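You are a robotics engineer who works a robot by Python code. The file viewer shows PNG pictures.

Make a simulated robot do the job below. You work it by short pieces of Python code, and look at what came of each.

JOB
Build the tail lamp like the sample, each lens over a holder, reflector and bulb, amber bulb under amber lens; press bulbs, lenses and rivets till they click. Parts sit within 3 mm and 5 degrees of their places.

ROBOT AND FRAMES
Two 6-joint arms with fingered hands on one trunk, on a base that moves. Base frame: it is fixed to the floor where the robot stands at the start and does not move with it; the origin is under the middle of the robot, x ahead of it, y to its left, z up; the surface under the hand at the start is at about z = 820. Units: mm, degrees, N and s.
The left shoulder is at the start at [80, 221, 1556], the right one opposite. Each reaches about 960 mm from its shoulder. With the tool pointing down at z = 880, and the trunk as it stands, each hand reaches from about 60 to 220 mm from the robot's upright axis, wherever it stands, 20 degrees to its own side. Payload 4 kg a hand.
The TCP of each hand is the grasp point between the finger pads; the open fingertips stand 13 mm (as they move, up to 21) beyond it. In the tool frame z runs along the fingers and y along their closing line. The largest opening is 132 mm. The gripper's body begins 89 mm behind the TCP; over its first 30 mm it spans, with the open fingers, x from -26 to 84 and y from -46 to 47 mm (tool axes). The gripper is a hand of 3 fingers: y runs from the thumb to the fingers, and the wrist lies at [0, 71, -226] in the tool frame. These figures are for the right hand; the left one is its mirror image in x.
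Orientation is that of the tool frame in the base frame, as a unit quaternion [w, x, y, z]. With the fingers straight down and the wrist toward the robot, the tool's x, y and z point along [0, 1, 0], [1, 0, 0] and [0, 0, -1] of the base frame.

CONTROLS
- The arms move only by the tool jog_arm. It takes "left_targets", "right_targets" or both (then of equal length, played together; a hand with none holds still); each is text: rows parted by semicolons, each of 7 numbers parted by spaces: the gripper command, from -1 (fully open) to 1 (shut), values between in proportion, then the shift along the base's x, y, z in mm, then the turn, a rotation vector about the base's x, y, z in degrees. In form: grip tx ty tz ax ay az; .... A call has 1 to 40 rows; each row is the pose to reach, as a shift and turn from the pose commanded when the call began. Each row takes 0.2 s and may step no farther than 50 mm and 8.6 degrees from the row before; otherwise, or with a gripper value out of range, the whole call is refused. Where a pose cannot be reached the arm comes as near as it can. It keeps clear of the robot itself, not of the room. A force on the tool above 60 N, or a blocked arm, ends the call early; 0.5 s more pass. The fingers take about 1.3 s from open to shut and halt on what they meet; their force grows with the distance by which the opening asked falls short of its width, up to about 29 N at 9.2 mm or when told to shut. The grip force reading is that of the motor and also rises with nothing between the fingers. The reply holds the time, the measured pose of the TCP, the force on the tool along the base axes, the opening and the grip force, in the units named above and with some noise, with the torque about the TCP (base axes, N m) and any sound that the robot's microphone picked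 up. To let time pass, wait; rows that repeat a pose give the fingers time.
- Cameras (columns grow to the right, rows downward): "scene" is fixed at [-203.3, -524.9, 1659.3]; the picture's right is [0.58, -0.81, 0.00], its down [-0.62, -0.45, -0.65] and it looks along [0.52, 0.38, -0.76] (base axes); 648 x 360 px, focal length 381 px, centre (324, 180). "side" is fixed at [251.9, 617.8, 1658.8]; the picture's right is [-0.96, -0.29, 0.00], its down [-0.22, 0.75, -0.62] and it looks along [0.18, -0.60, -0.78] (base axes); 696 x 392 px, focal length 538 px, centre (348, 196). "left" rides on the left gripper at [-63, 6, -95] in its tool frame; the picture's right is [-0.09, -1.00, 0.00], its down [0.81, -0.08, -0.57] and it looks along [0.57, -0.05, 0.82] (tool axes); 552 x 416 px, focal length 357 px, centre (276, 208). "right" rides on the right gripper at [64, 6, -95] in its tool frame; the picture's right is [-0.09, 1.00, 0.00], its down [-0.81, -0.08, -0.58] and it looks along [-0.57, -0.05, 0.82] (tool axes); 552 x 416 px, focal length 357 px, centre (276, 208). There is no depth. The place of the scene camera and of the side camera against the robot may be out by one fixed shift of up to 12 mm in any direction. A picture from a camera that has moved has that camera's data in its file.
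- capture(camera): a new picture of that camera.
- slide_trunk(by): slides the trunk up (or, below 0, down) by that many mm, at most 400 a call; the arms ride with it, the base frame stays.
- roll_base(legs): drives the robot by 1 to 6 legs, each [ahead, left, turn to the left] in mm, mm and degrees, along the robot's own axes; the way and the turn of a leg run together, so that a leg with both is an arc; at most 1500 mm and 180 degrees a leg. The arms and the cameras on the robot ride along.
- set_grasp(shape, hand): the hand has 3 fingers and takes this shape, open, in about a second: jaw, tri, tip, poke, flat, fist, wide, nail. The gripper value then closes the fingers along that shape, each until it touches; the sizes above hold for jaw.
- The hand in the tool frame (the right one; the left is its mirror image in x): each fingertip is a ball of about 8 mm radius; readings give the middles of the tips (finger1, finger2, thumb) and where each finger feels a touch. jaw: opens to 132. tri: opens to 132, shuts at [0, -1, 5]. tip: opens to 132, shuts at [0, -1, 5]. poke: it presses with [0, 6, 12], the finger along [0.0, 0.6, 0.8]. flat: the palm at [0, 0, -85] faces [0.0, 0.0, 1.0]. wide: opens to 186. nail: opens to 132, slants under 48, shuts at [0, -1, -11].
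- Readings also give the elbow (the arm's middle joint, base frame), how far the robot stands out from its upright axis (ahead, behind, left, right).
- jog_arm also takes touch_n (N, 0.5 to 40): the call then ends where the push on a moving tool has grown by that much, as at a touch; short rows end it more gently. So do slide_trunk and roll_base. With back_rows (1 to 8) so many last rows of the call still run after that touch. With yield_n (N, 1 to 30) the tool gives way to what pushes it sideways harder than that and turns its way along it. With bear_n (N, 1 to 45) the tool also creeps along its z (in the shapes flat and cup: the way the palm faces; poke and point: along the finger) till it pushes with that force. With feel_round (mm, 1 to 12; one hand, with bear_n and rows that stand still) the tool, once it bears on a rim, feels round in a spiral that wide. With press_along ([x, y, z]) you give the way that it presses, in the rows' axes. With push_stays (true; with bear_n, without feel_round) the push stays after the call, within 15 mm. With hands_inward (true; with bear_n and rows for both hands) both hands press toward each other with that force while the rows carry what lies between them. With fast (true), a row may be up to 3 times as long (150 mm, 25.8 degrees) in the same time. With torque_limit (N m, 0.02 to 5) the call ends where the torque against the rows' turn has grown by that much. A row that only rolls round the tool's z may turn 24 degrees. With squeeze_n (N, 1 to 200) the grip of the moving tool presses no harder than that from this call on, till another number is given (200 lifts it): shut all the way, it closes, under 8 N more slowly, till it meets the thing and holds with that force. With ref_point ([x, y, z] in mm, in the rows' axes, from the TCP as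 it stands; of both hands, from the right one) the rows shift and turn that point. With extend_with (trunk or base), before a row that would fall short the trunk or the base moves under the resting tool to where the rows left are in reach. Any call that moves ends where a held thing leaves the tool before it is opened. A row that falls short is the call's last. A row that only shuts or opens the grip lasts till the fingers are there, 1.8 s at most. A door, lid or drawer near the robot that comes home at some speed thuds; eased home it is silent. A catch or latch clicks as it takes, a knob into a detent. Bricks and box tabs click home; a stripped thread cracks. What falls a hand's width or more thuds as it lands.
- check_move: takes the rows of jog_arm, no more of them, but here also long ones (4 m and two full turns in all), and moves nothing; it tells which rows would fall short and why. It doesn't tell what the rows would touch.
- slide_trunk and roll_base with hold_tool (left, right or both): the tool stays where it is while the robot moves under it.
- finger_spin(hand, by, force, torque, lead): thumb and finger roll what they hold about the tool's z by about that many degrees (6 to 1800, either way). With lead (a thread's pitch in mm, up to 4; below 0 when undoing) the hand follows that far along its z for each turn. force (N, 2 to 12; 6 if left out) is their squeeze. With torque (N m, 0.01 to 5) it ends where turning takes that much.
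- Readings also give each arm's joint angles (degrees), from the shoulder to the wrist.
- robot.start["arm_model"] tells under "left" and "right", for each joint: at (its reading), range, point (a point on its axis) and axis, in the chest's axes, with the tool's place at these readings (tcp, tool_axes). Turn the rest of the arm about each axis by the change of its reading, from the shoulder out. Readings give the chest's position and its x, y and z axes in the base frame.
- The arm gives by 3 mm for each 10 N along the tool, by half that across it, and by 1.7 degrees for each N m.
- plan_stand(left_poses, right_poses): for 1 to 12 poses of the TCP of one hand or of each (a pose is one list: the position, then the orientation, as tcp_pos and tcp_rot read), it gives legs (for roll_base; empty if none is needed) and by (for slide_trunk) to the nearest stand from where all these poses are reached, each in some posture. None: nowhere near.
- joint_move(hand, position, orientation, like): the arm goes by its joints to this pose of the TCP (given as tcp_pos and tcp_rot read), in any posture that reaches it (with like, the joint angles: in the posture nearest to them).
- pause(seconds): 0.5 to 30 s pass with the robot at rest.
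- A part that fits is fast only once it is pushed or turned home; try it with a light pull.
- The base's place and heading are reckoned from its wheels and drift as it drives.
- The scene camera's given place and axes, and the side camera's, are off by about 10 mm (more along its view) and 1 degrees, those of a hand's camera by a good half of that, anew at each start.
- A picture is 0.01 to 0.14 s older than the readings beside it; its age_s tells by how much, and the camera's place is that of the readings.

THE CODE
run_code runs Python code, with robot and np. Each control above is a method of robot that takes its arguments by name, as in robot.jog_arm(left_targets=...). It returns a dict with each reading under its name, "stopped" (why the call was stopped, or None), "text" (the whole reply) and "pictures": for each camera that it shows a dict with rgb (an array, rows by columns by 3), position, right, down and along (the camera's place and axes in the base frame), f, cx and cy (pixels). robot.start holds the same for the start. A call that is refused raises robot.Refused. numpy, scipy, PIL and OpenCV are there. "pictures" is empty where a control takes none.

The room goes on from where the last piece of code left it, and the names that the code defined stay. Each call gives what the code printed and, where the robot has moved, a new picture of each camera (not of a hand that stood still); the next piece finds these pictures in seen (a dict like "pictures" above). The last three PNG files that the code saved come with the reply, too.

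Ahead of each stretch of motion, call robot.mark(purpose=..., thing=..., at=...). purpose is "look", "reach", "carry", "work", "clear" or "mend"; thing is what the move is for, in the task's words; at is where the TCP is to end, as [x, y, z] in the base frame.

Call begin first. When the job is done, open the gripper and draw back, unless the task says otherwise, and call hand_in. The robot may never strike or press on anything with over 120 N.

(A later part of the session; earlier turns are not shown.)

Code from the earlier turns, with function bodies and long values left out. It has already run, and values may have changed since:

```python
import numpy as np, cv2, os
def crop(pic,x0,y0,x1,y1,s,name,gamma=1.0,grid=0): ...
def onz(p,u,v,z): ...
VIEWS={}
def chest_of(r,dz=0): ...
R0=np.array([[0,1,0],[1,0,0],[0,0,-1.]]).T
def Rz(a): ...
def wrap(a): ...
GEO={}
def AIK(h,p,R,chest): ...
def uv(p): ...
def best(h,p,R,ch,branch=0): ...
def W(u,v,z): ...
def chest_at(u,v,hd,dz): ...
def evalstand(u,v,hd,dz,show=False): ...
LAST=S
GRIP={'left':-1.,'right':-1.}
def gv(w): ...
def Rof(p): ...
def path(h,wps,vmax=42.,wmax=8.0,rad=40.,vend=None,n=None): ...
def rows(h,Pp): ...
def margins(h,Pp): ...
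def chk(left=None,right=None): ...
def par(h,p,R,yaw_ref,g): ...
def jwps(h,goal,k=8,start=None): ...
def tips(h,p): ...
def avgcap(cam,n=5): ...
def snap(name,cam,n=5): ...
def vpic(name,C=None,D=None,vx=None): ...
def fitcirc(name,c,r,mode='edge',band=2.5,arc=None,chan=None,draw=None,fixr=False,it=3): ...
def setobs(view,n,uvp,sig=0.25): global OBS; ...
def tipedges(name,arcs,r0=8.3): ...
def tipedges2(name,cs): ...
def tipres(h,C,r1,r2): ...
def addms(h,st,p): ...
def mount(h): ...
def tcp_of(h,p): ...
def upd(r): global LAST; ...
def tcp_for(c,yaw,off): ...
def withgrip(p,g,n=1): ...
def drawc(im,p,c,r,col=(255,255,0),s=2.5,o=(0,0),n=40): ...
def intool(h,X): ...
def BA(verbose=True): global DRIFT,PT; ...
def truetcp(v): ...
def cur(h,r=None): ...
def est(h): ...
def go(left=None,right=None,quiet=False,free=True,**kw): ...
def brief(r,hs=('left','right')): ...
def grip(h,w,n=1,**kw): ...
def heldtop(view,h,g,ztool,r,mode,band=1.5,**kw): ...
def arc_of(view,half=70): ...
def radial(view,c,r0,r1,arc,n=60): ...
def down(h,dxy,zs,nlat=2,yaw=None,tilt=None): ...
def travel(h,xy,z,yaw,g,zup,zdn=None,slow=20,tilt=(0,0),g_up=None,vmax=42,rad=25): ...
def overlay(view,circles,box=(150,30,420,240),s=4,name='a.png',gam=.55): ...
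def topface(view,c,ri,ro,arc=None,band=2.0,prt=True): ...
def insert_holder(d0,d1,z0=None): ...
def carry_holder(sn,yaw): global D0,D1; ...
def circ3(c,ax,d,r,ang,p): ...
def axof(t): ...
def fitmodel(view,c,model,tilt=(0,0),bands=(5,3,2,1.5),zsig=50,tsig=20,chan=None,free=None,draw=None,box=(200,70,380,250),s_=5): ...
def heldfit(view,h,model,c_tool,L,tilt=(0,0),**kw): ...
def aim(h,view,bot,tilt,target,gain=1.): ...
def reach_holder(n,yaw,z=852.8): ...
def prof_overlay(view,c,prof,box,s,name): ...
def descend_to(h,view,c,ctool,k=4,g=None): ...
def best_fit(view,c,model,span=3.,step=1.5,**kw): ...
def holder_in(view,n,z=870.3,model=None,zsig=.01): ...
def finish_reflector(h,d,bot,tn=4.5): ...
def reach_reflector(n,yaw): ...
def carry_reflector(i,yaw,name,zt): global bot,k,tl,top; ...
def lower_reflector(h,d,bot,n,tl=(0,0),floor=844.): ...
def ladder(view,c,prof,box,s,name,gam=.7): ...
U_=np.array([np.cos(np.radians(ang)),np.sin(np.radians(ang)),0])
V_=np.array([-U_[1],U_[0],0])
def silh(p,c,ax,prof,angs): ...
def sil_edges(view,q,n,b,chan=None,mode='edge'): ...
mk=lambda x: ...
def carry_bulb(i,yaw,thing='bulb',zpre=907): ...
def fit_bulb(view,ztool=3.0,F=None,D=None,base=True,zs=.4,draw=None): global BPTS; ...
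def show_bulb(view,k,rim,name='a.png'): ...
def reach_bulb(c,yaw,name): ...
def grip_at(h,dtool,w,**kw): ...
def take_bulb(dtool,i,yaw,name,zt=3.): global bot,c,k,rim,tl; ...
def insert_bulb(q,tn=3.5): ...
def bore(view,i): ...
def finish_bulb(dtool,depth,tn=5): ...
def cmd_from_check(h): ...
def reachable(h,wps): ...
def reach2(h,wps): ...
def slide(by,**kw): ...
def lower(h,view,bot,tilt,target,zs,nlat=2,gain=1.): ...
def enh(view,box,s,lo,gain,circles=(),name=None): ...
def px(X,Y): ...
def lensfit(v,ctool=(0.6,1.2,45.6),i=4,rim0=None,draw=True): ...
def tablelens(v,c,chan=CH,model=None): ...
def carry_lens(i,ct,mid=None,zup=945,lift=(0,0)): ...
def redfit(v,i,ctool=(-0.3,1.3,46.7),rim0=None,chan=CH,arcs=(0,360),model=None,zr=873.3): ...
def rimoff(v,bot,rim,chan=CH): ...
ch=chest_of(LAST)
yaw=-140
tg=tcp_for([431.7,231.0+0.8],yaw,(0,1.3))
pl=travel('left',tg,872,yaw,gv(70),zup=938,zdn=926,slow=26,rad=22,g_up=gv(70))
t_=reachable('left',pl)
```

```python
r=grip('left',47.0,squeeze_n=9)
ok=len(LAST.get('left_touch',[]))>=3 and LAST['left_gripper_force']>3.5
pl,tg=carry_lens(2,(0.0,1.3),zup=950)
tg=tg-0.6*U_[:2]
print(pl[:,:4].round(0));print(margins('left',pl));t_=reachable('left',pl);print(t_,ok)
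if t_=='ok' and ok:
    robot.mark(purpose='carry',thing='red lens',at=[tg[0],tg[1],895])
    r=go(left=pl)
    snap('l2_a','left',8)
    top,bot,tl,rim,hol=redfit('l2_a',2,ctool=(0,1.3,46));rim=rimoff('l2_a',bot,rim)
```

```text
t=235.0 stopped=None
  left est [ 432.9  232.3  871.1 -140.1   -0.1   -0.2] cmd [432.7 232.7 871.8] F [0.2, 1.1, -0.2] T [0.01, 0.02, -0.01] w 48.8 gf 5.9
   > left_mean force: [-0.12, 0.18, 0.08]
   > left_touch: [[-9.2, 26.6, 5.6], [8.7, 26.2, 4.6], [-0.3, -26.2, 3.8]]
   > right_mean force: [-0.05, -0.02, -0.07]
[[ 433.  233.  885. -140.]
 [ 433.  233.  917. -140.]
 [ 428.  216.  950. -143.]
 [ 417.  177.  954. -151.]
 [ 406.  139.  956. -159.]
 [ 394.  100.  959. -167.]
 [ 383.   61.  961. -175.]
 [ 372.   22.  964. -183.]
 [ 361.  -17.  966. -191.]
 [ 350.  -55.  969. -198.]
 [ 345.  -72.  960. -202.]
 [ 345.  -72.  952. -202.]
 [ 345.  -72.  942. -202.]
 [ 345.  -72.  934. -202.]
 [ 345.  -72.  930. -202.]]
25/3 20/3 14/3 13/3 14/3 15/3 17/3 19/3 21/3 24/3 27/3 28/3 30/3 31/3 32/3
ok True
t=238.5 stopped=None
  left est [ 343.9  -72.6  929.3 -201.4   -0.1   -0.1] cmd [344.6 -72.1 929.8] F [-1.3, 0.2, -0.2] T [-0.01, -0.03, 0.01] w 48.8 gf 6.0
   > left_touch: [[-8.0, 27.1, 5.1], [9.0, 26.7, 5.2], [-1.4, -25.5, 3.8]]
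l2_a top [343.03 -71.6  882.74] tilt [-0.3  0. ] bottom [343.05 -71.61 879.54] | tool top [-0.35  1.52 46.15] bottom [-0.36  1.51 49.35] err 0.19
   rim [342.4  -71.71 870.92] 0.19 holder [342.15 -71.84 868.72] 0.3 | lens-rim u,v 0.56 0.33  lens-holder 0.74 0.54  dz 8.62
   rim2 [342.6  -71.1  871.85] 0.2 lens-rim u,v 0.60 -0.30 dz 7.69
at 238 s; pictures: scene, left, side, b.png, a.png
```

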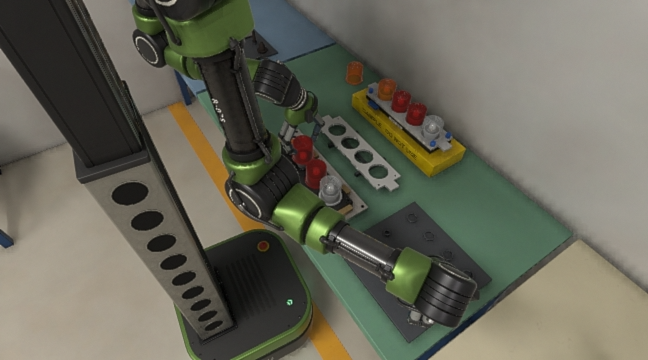

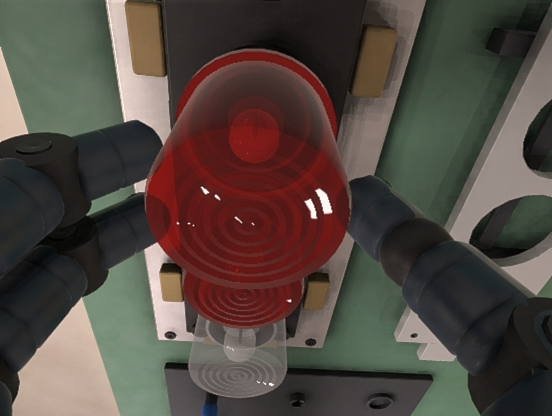

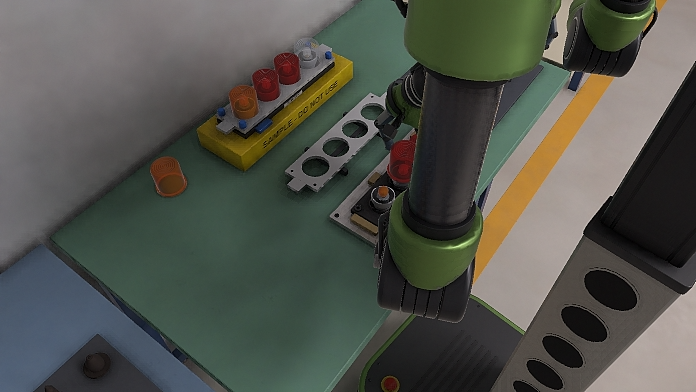

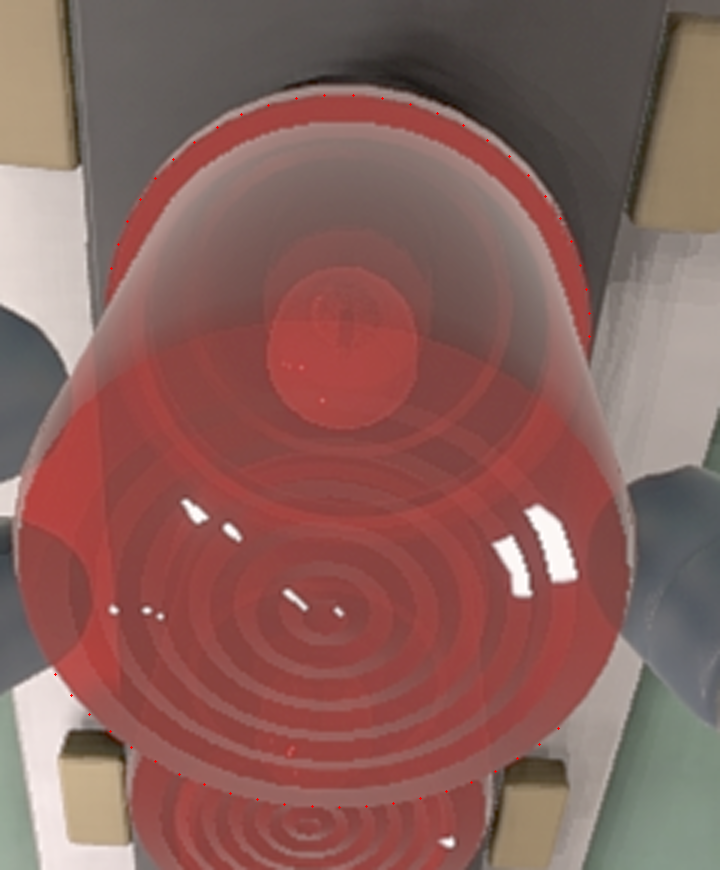

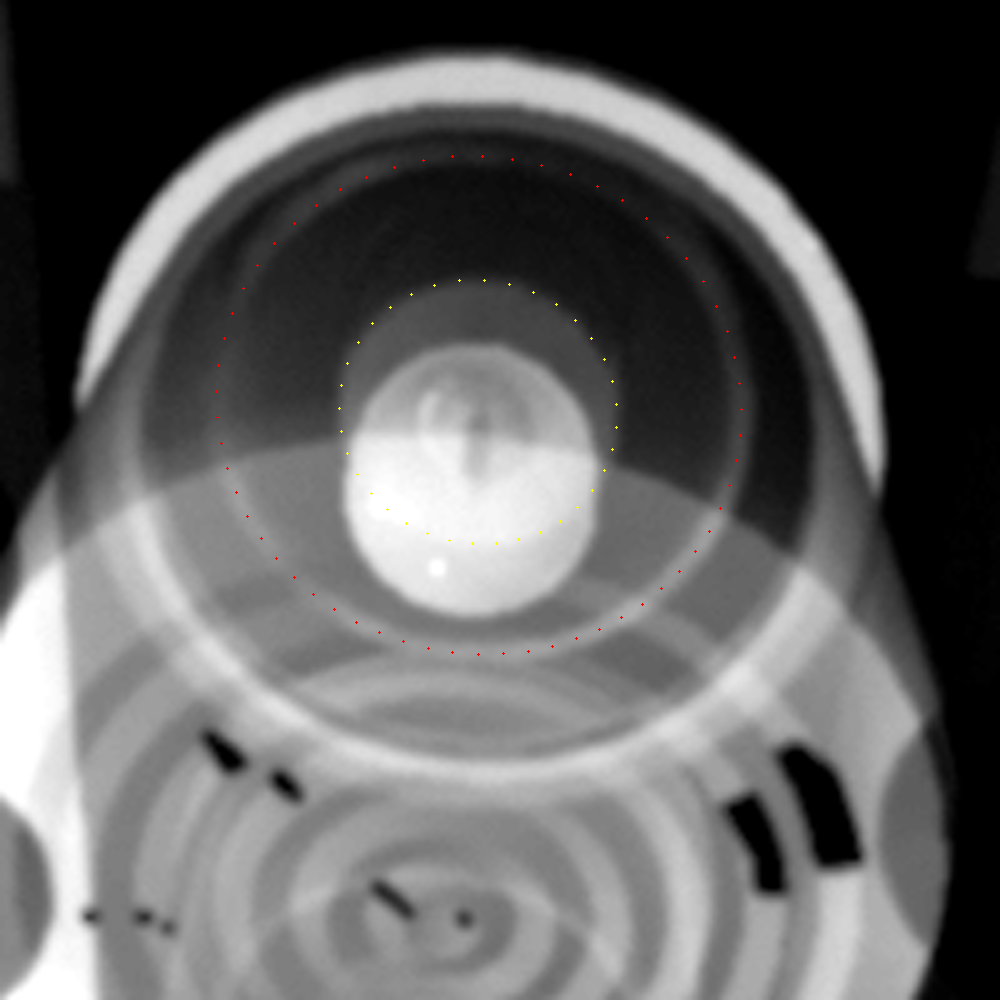

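```python
c0=cur('left');d=(-0.7*U_+0.1*V_)[:2]
pl=down('left',d,c0[2]+np.array([-3,-7.5,-12.5,-17.5,-21.5,-24]),nlat=2)
r=go(left=pl,touch_n=4,free=False)
snap('l2_b','left',8)
top,bot,tl,rim_,hol=redfit('l2_b',2,ctool=(0,1.4,46.2),rim0=rim);rim=rimoff('l2_b',bot,rim_)
ou,ov=(bot-rim)@U_,(bot-rim)@V_
if not r['stopped'] and abs(ou)<1.2 and abs(ov)<1.3:
    d=(-(ou-.1)*U_-(ov+.3)*V_)[:2];print(d)
    robot.mark(purpose='work',thing='red lens',at=[343,-72,895])
    c0=cur('left');pl=down('left',d,c0[2]+np.array([-1.5,-3,-4.5,-6,-7.5,-9,-10.5,-12,-13.5]),nlat=1)
    r=go(left=pl,touch_n=4.5,free=False)
    snap('l2_c','left',8)
    top,bot,tl,rim_,hol=redfit('l2_c',2,ctool=(0,1.4,46.2),rim0=rim);rim=rimoff('l2_c',bot,rim_)
```

```text
t=240.1 stopped=None
  left est [ 344.4  -73.1  905.4 -201.3   -0.2   -0.1] cmd [344.  -71.7 905.8] F [-0.1, 0.0, 0.0] T [0.0, 0.01, -0.04] w 48.8 gf 6.3
   > left_touch: [[-7.6, 26.9, 4.8], [8.8, 27.2, 4.8], [-1.2, -26.0, 3.9]]
l2_b top [342.91 -71.92 859.2 ] tilt [-0.3 -0.3] bottom [342.92 -71.9  856.  ] | tool top [-0.38  1.55 46.25] bottom [-0.41  1.55 49.45] err 0.24
   rim [342.34 -72.66 871.  ] 0.11 holder [342.39 -72.61 868.8 ] 0.27 | lens-rim u,v 0.26 0.92  lens-holder 0.23 0.85  dz -15.00
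   rim2 [342.68 -71.65 872.58] 0.2 lens-rim u,v 0.32 -0.15 dz -16.58
[-0.26 -0.06]
t=242.6 stopped=stopped in row 9 (left hand): the force on the tool changed by as much as was asked; the commanded pose now lies on the row's line, as far along as the tool got
  left est [ 343.9  -72.1  895.9 -201.4   -0.1   -0.1] cmd [343.9 -72.1 895.9] F [0.3, -0.6, -0.5] T [-0.02, 0.03, -0.03] w 48.8 gf 6.4
   > left_touch: [[-8.2, 26.8, 4.2], [8.7, 27.5, 4.6], [-0.7, -26.1, 4.0]]
   > heard: snap
   > stopped in row 9 (left hand): the force on the tool changed by as much as was asked; the commanded pose now lies on the row's line, as far along as the tool got
l2_c top [342.39 -71.09 849.56] tilt [-0.1 -0.2] bottom [342.39 -71.08 846.36] | tool top [-0.1   1.48 46.22] bottom [-0.11  1.49 49.42] err 0.28
   rim [342.23 -71.92 871.53] 0.16 holder [342.17 -71.89 869.33] 0.36 | lens-rim u,v -0.16 0.84  lens-holder -0.09 0.83  dz -25.17
   rim2 [342.67 -70.77 873.34] 0.2 lens-rim u,v -0.15 -0.39 dz -26.98
at 243 s; pictures: scene, left, side, b.png, a.png
```

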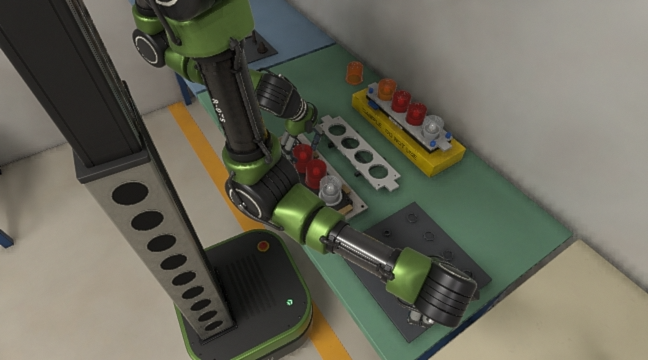

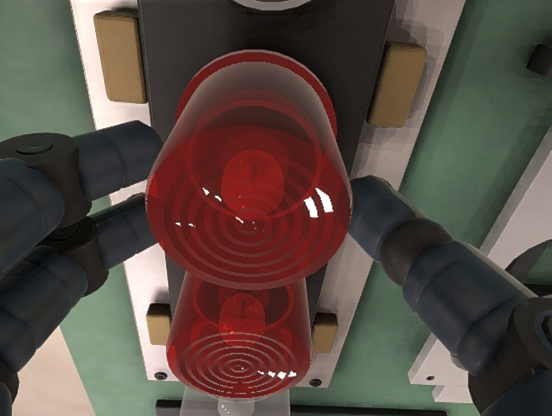

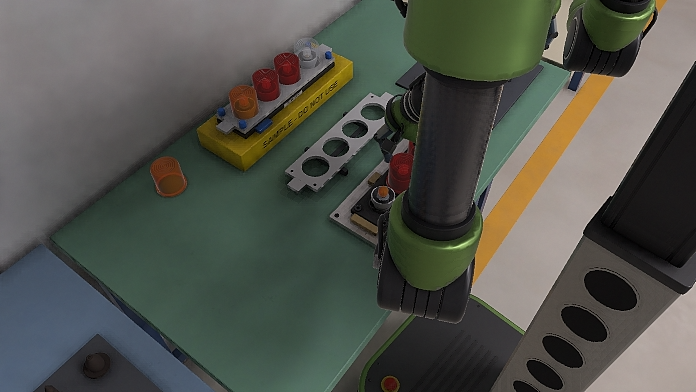

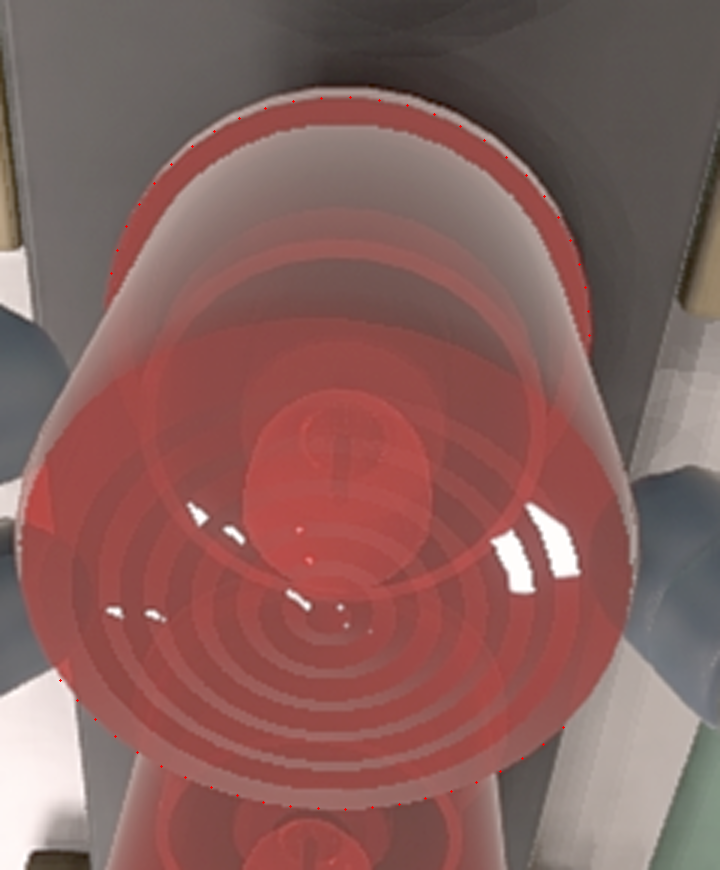

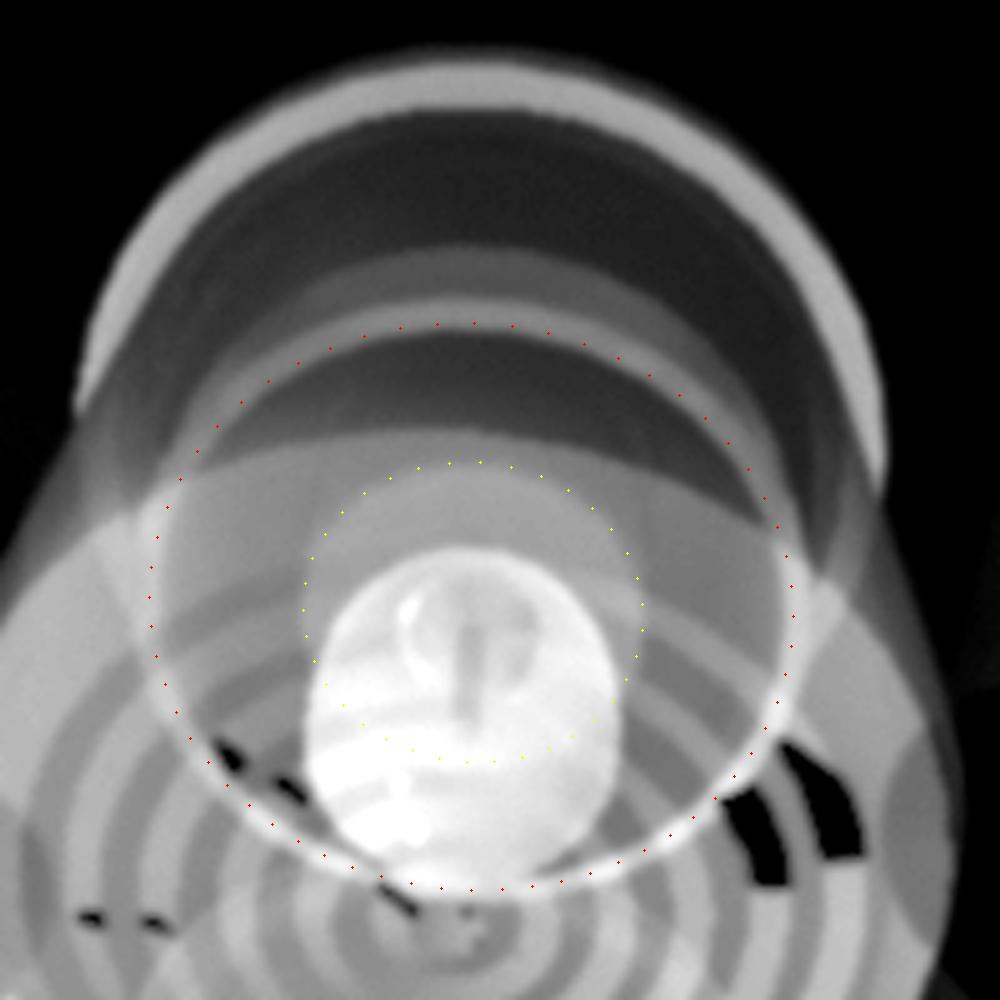

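```python
snap('sd1','side',3);p=vpic('sd1')
crop(VIEWS['sd1']['pic'],130,30,380,220,4,'a.png',grid=10)
for nm,q,z in (('block foot near',(245,169),822),('block foot far',(199,143),822),('La top',(165,168),878)):
    print(nm,uv(onz(p,*q,z)))
for z in (860,870,880,890):print(z,uv(onz(p,245,153,z)),uv(onz(p,197,127,z)))
for z in (890,900):print('tab',z,uv(onz(p,221,132,z)))
print('sample amber top',uv(onz(p,242,95,945)))
print(uv(np.r_[795.3,39.5,825]))
```

```text
block foot near [637. 207. 822.]
block foot far [770. 212. 822.]
La top [723. 330. 878.]
860 [639. 197. 860.] [774. 203. 860.]
870 [632. 202. 870.] [765. 208. 870.]
880 [624. 208. 880.] [755. 214. 880.]
890 [616. 214. 890.] [746. 220. 890.]
tab 890 [696. 201. 890.]
tab 900 [687. 207. 900.]
sample amber top [689. 134. 945.]
[725. 329. 825.]
at 243 s; pictures: a.png
```

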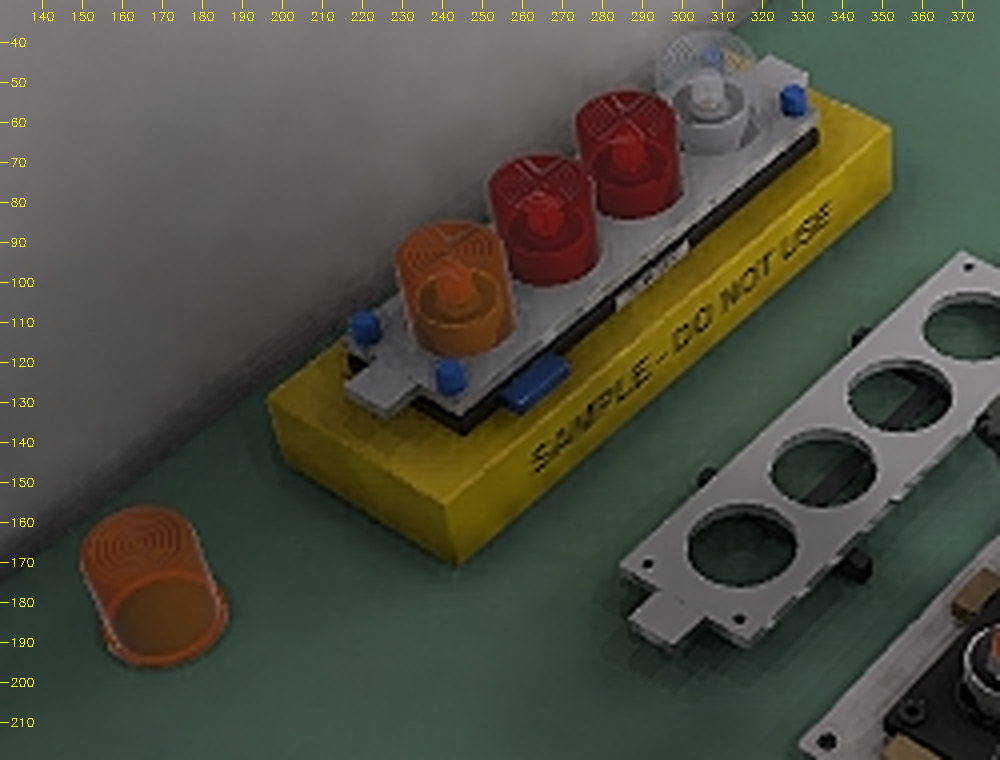

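```python
def xy_(u,v): return (u*U_+v*V_)[:2]
yaw=-148;tg=tcp_for([795.3,39.5+0.5],yaw,(0,1.3));g_=gv(70);c0=cur('left')
pl=path('left',[[c0[0],c0[1],940,c0[3],0,0,g_],[*xy_(560,275),940,-170,0,0,g_],[*tg,928,yaw,0,0,g_],[*tg,898,yaw,0,0,g_]],rad=[22,120,20])
pl=np.vstack([pl]+[[np.r_[tg,z_,yaw,0,0,g_]] for z_ in (888,880,874.5,872)])
print([uv(p_[:3]).tolist() for p_ in pl]);print(margins('left',pl));t_=reachable('left',pl);print(t_)
if t_=='ok':
    robot.mark(purpose='clear',thing='red lens',at=[343,-72,930])
    r=grip('left',70,quiet=True)
    robot.mark(purpose='reach',thing='amber lens',at=[tg[0],tg[1],872])
    r=go(left=pl)
    snap('La_a','left')
    CA=(1,0,-1)
    ct=tablelens('La_a',[795.3,40],chan=CA)
```

```text
[[346.0, 59.0, 909.0], [353.0, 67.0, 938.0], [382.0, 96.0, 940.0], [412.0, 126.0, 940.0], [441.0, 155.0, 940.0], [471.0, 185.0, 940.0], [501.0, 214.0, 940.0], [532.0, 241.0, 939.0], [566.0, 265.0, 938.0], [602.0, 286.0, 937.0], [641.0, 302.0, 934.0], [680.0, 315.0, 931.0], [718.0, 328.0, 927.0], [726.0, 331.0, 906.0], [726.0, 331.0, 898.0], [726.0, 331.0, 888.0], [726.0, 331.0, 880.0], [726.0, 331.0, 874.0], [726.0, 331.0, 872.0]]
35/3 30/3 29/3 29/3 30/3 31/3 34/3 37/3 39/6 41/6 42/5 42/5 43/5 47/5 48/5 49/5 51/5 51/5 52/5
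ok
t=248.6 stopped=None
  left est [ 797.5   41.3  871.8 -148.2    0.2    0. ] cmd [796.7  40.8 872. ] F [-0.4, -0.3, 0.0] T [0.01, -0.02, 0.03] w 69.5 gf 0.0
[795.93  38.02 826.05] 0.1 [797.63  41.21 871.97] tool [ 1.98  3.17 45.91]
at 249 s; pictures: scene, left, side, a.png
```

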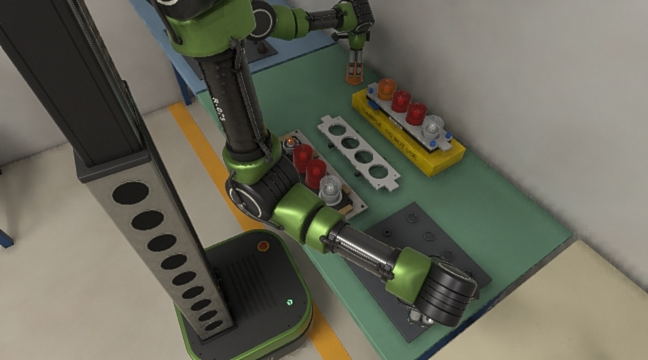

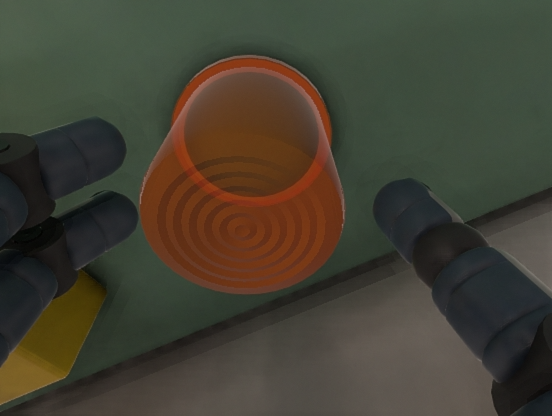

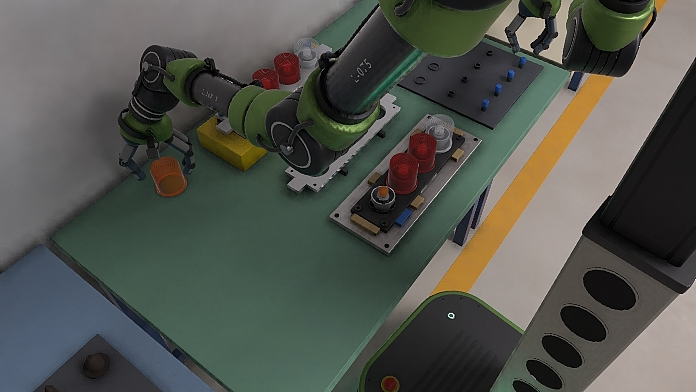

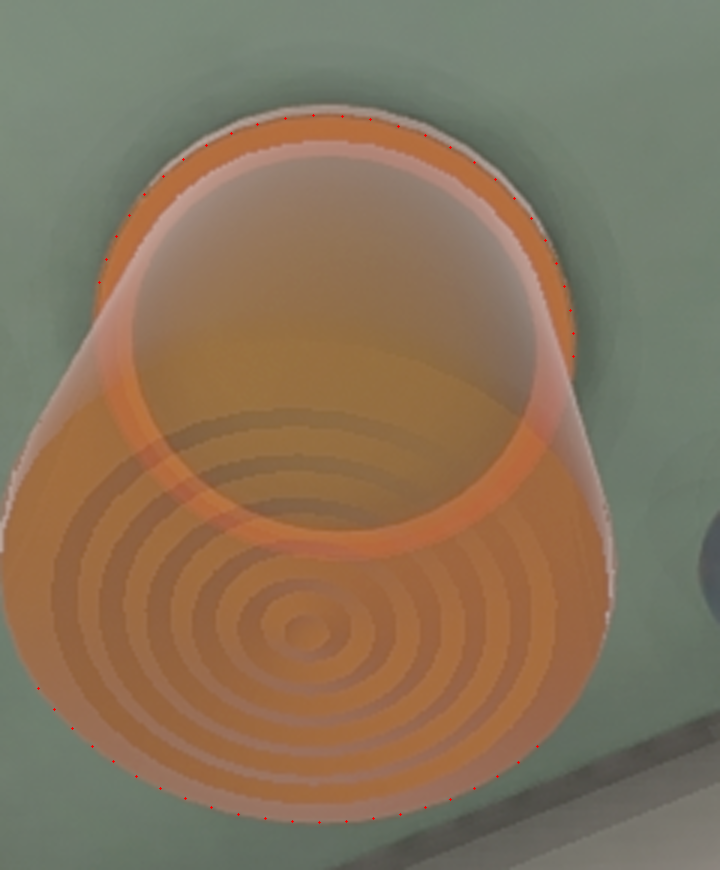

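```python
r=grip_at('left',[ct[0]+.2,ct[1]-1.4,0],47.0,squeeze_n=9)
def jm(h,xy,z,yaw,dz):
    q,m,j=best(h,np.r_[xy[:2],z],Rz(yaw)@R0,chest_of(LAST,dz))
    return '--' if q is None else '%.0f/%d(J2 %.0f,J7 %.0f)'%(m,j,q[1],q[6])
BC=np.mean([PT['B%d'%i] for i in range(1,5)],0);HC=np.mean([PT['H%d'%i] for i in range(1,5)],0);print(BC,HC)
for h,nm,xy,yaws,zs in (('left','bez',BC,(-201.6,),(843,915)),('left','hous',HC,(-201.6,),(853,915)),('right','H1',PT['H1'],(-42,),(868,930)),('right','H3',PT['H3'],(-142,),(868,930)),('right','H4',PT['H4'],(-88,),(868,930)),('right','r4',PT['r4'],(-150,),(855,925)),('right','r2',PT['r2t'],(-150,),(855,925)),('left','H2',PT['H2'],(-188,),(868,930)),('left','r1',PT['r1t'],(-240,),(855,925))):
    for y_ in yaws:
        print(h,nm,y_,' | '.join('dz%d: '%dz+' '.join(jm(h,xy,z_,y_,dz) for z_ in zs) for dz in (0,47,77)))
```

```text
t=250.4 stopped=None
  left est [ 796.3   37.3  871.5 -148.2    0.1    0.1] cmd [796.3  38.1 872. ] F [-0.3, -0.7, 0.1] T [-0.01, 0.01, 0.0] w 48.6 gf 7.4
   > left_touch: [[-8.1, 26.6, 5.3], [8.8, 28.1, 4.4], [0.1, -26.0, 4.3]]
[ 484.53 -164.77  842.77] [ 330.89 -104.09  848.37]
left bez -201.6 dz0: 48/6(J2 4,J7 -124) 41/6(J2 3,J7 -131) | dz47: 54/6(J2 6,J7 -118) 46/6(J2 3,J7 -126) | dz77: 59/6(J2 8,J7 -113) 49/6(J2 4,J7 -123)
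left hous -201.6 dz0: 41/5(J2 -11,J7 -105) 33/5(J2 -11,J7 -112) | dz47: 45/0(J2 -9,J7 -100) 39/5(J2 -11,J7 -107) | dz77: 45/0(J2 -7,J7 -96) 43/5(J2 -10,J7 -103)
right H1 -42 dz0: 8/5(J2 7,J7 65) -1/5(J2 7,J7 72) | dz47: 15/5(J2 9,J7 60) 6/5(J2 7,J7 67) | dz77: 19/5(J2 11,J7 57) 10/5(J2 7,J7 63)
right H3 -142 dz0: 37/3(J2 -23,J7 103) 27/3(J2 -23,J7 109) | dz47: 45/5(J2 -21,J7 98) 35/3(J2 -23,J7 104) | dz77: 47/1(J2 -19,J7 94) 40/3(J2 -22,J7 101)
right H4 -88 dz0: 5/5(J2 -22,J7 59) -3/5(J2 -23,J7 65) | dz47: 11/5(J2 -20,J7 55) 3/5(J2 -22,J7 61) | dz77: 15/5(J2 -19,J7 52) 7/5(J2 -21,J7 58)
right r4 -150 dz0: 10/5(J2 3,J7 66) 1/5(J2 2,J7 74) | dz47: 17/5(J2 5,J7 61) 7/5(J2 3,J7 69) | dz77: 22/5(J2 7,J7 58) 11/5(J2 3,J7 66)
right r2 -150 dz0: 17/5(J2 -14,J7 75) 8/5(J2 -15,J7 83) | dz47: 23/5(J2 -12,J7 70) 14/5(J2 -15,J7 77) | dz77: 27/5(J2 -11,J7 67) 18/5(J2 -14,J7 74)
left H2 -188 dz0: 33/3(J2 -30,J7 -97) 22/3(J2 -31,J7 -104) | dz47: 38/1(J2 -28,J7 -93) 30/3(J2 -30,J7 -99) | dz77: 40/1(J2 -26,J7 -89) 36/3(J2 -29,J7 -96)
left r1 -240 dz0: 35/0(J2 25,J7 -125) 35/0(J2 22,J7 -133) | dz47: 34/3(J2 30,J7 -115) 35/0(J2 24,J7 -128) | dz77: -- 35/0(J2 26,J7 -124)
at 250 s; pictures: scene, left, side
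```

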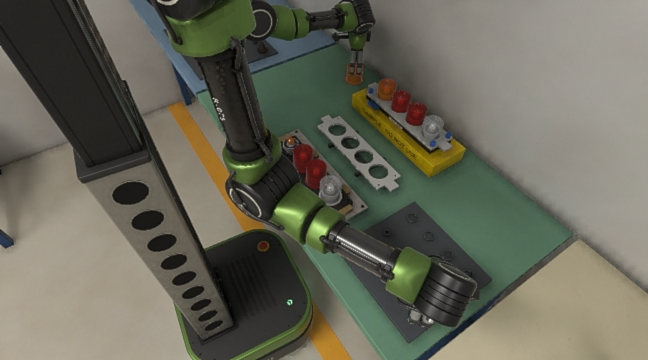

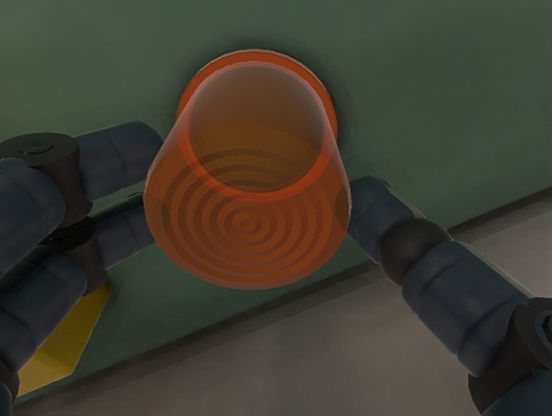

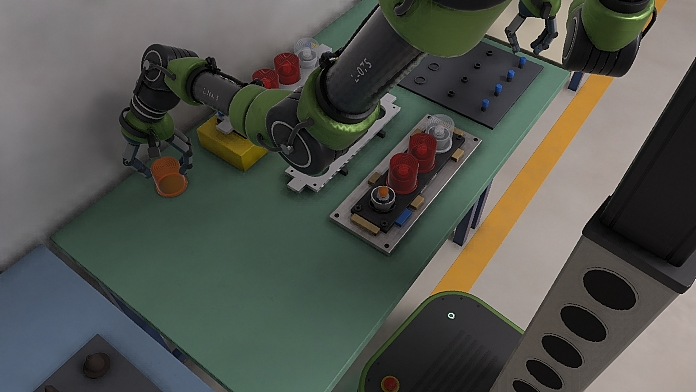

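```python
robot.mark(purpose='carry',thing='amber lens',at=[369,-8,895])
r=slide(50.)
g_=GRIP['left'];c0=cur('left');tg=tcp_for(PT['S1'][:2]+[-0.2,1.4],-201.6,(0,1.5))
pl=path('left',[[*xy_(590,290),950,-166,0,0,g_],[*tg,968,-201.6,0,0,g_],[*tg,952,-201.6,0,0,g_]],rad=[120,14])
pl=np.vstack([pl]+[[np.r_[tg,z_,-201.6,0,0,g_]] for z_ in (942,934,930)])
print([uv(p_[:3]).tolist() for p_ in pl]);print(margins('left',pl));t_=reachable('left',pl);print(t_)
if t_=='ok' and len(LAST.get('left_touch',[]))>=3:
    r=go(left=pl)
    snap('l1_a','left',8)
    top,bot,tl,rim_,hol=redfit('l1_a',1,ctool=(0,1.4,46.2),chan=CA);rim=rimoff('l1_a',bot,rim_,chan=CA)
```

```text
t=251.6 stopped=None
  left est [ 796.8   37.2  921.8 -148.2    0.1    0.1] cmd [796.3  38.1 922. ] F [0.5, 0.4, -0.2] T [-0.02, -0.01, 0.0] w 49.1 gf 5.7
  right est [ 139.1 -523.6  937.5 -159.9   -0.    -0.1] cmd [ 139.7 -523.1  939. ] F [0.3, 0.7, -0.1] T [-0.01, -0.01, 0.01] w 28.4 gf 0.1
   > left_touch: [[-8.4, 27.4, 4.5], [8.2, 28.4, 5.2], [0.4, -25.6, 4.1]]
chest dz 49.7
[[714.0, 325.0, 925.0], [684.0, 316.0, 931.0], [645.0, 305.0, 939.0], [607.0, 290.0, 945.0], [570.0, 272.0, 950.0], [534.0, 251.0, 954.0], [499.0, 230.0, 957.0], [465.0, 207.0, 959.0], [431.0, 184.0, 962.0], [396.0, 161.0, 964.0], [363.0, 139.0, 967.0], [347.0, 128.0, 960.0], [347.0, 128.0, 952.0], [347.0, 128.0, 942.0], [347.0, 128.0, 934.0], [347.0, 128.0, 930.0]]
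51/5 49/5 48/6 44/6 41/6 40/6 38/3 34/3 31/3 29/3 27/3 28/3 30/3 31/3 33/3 33/3
ok
t=255.2 stopped=None
  left est [ 368.9   -7.6  930.5 -201.7    0.1    0.3] cmd [369.2  -8.3 930.1] F [-0.3, 0.8, -0.1] T [-0.02, -0.02, -0.02] w 49.0 gf 5.6
   > left_touch: [[-8.3, 26.8, 4.5], [9.3, 27.6, 4.8], [0.4, -25.7, 4.1]]
l1_a top [367.83  -7.87 884.02] tilt [0.6 2.1] bottom [367.8   -7.99 880.82] | tool top [ 0.78  1.13 46.17] bottom [ 0.9   1.11 49.37] err 0.18
   rim [367.49  -8.26 871.25] 0.15 holder [367.89  -8.47 869.05] 0.18 | lens-rim u,v 0.19 0.36  lens-holder -0.26 0.41  dz 9.57
   rim2 [367.68  -7.55 872.31] 0.2 lens-rim u,v 0.27 -0.36 dz 8.51
at 255 s; pictures: scene, right, left, side, b.png, a.png
```

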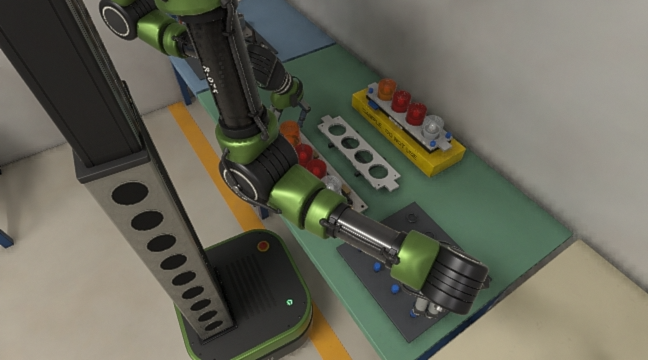

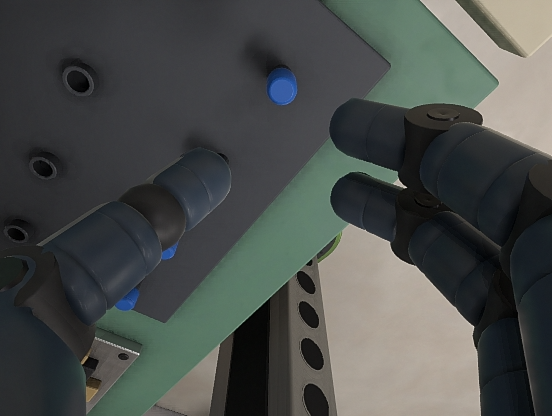

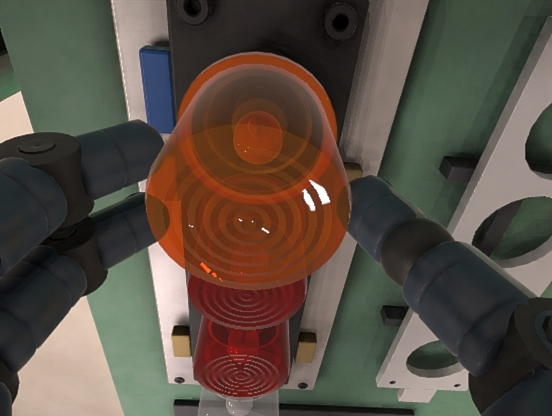

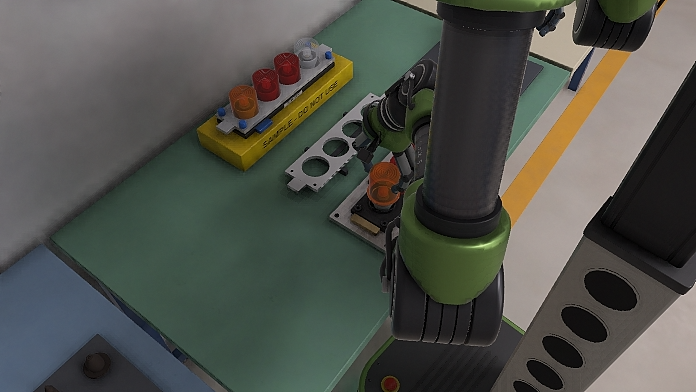

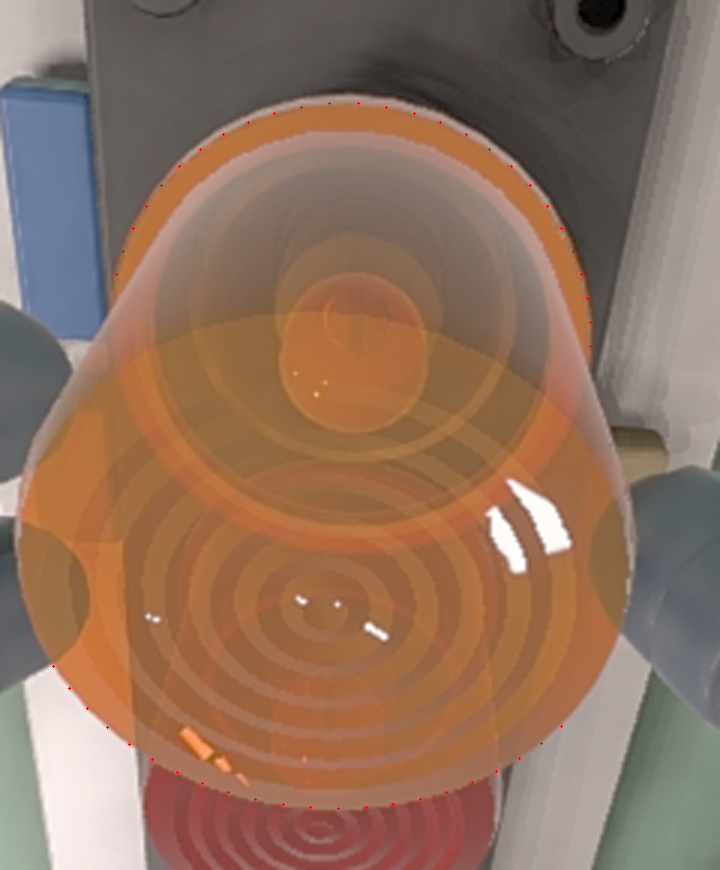

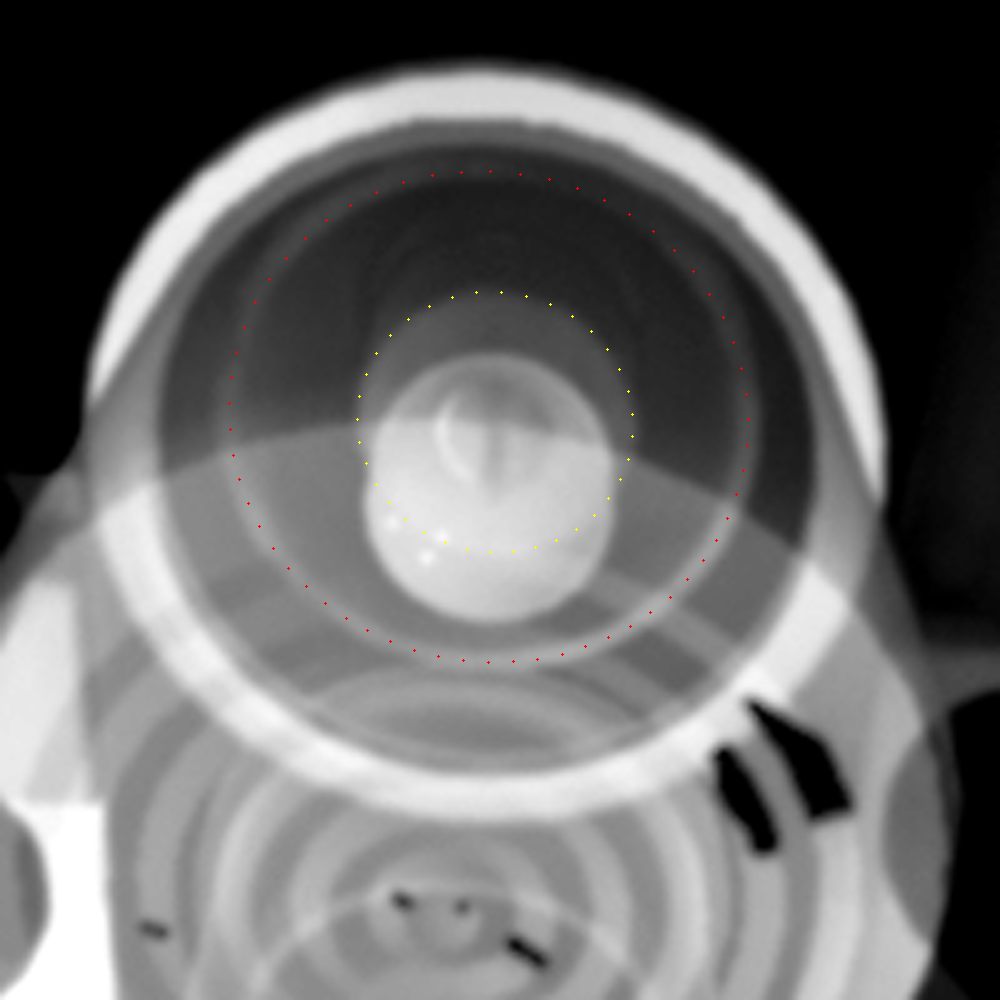

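```python
c0=cur('left');d=(-0.1*U_+0.1*V_)[:2]
pl=down('left',d,c0[2]+np.array([-3,-7.5,-12.5,-17.5,-22,-24.8]),nlat=2)
r=go(left=pl,touch_n=4,free=False)
snap('l1_b','left',8)
top,bot,tl,rim_,hol=redfit('l1_b',1,ctool=(0.8,1.2,46.2),rim0=rim,chan=CA);rim=rimoff('l1_b',bot,rim_,chan=CA)
ou,ov=(bot-rim)@U_,(bot-rim)@V_
if not r['stopped'] and abs(ou)<1.5 and abs(ov)<1.5:
    d=(-(ou-.25)*U_-(ov+.3)*V_)[:2];print(d)
    robot.mark(purpose='work',thing='amber lens',at=[369,-8,895])
    c0=cur('left');pl=down('left',d,c0[2]+np.array([-1.5,-3,-4.5,-6,-7.5,-9,-10.5,-12,-13.5]),nlat=1)
    r=go(left=pl,touch_n=4.5,free=False)
    snap('l1_c','left',8)
    top,bot,tl,rim_,hol=redfit('l1_c',1,ctool=(0.8,1.2,46.2),rim0=rim,chan=CA);rim=rimoff('l1_c',bot,rim_,chan=CA)
```

```text
t=256.8 stopped=None
  left est [ 369.4   -9.3  905.9 -201.7    0.1    0.2] cmd [369.1  -8.2 905.3] F [0.5, -0.5, -0.1] T [0.0, -0.03, 0.03] w 49.0 gf 6.2
   > left_touch: [[-7.7, 26.6, 5.6], [8.2, 28.3, 4.9], [0.2, -25.7, 3.8]]
l1_b top [368.55  -9.17 859.19] tilt [0.5 2. ] bottom [368.52  -9.28 855.99] | tool top [ 0.7   1.13 46.12] bottom [ 0.82  1.1  49.31] err 0.21
   rim [368.03  -8.77 870.6 ] 0.09 holder [368.55  -8.6  868.4 ] 0.27 | lens-rim u,v 0.65 -0.29  lens-holder 0.23 -0.64  dz -14.61
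   rim2 [368.53  -7.75 872.52] 0.2 lens-rim u,v 0.56 -1.43 dz -16.53
[0.13 1.16]
t=259.3 stopped=stopped in row 9 (left hand): the force on the tool changed by as much as was asked; the commanded pose now lies on the row's line, as far along as the tool got
  left est [ 369.2   -8.2  895.3 -201.8    0.1    0.2] cmd [369.2  -8.2 895.3] F [0.4, -1.9, -0.3] T [-0.01, -0.05, 0.01] w 49.6 gf 7.0
   > left_touch: [[-7.8, 26.7, 4.5], [9.0, 27.8, 4.7], [-0.4, -26.2, 3.5]]
   > heard: snap
   > stopped in row 9 (left hand): the force on the tool changed by as much as was asked; the commanded pose now lies on the row's line, as far along as the tool got
l1_c top [367.99  -7.53 849.73] tilt [-0.2 -0.7] bottom [368.    -7.49 846.53] | tool top [ 0.17  1.19 46.22] bottom [ 0.13  1.18 49.42] err 0.28
   rim [367.2   -7.59 872.2 ] 0.13 holder [367.72  -7.92 870.  ] 0.23 | lens-rim u,v 0.70 0.39  lens-holder 0.10 0.51  dz -25.67
   rim2 [367.72  -6.67 873.63] 0.18 lens-rim u,v 0.56 -0.65 dz -27.10
at 259 s; pictures: scene, left, side, b.png, a.png
```

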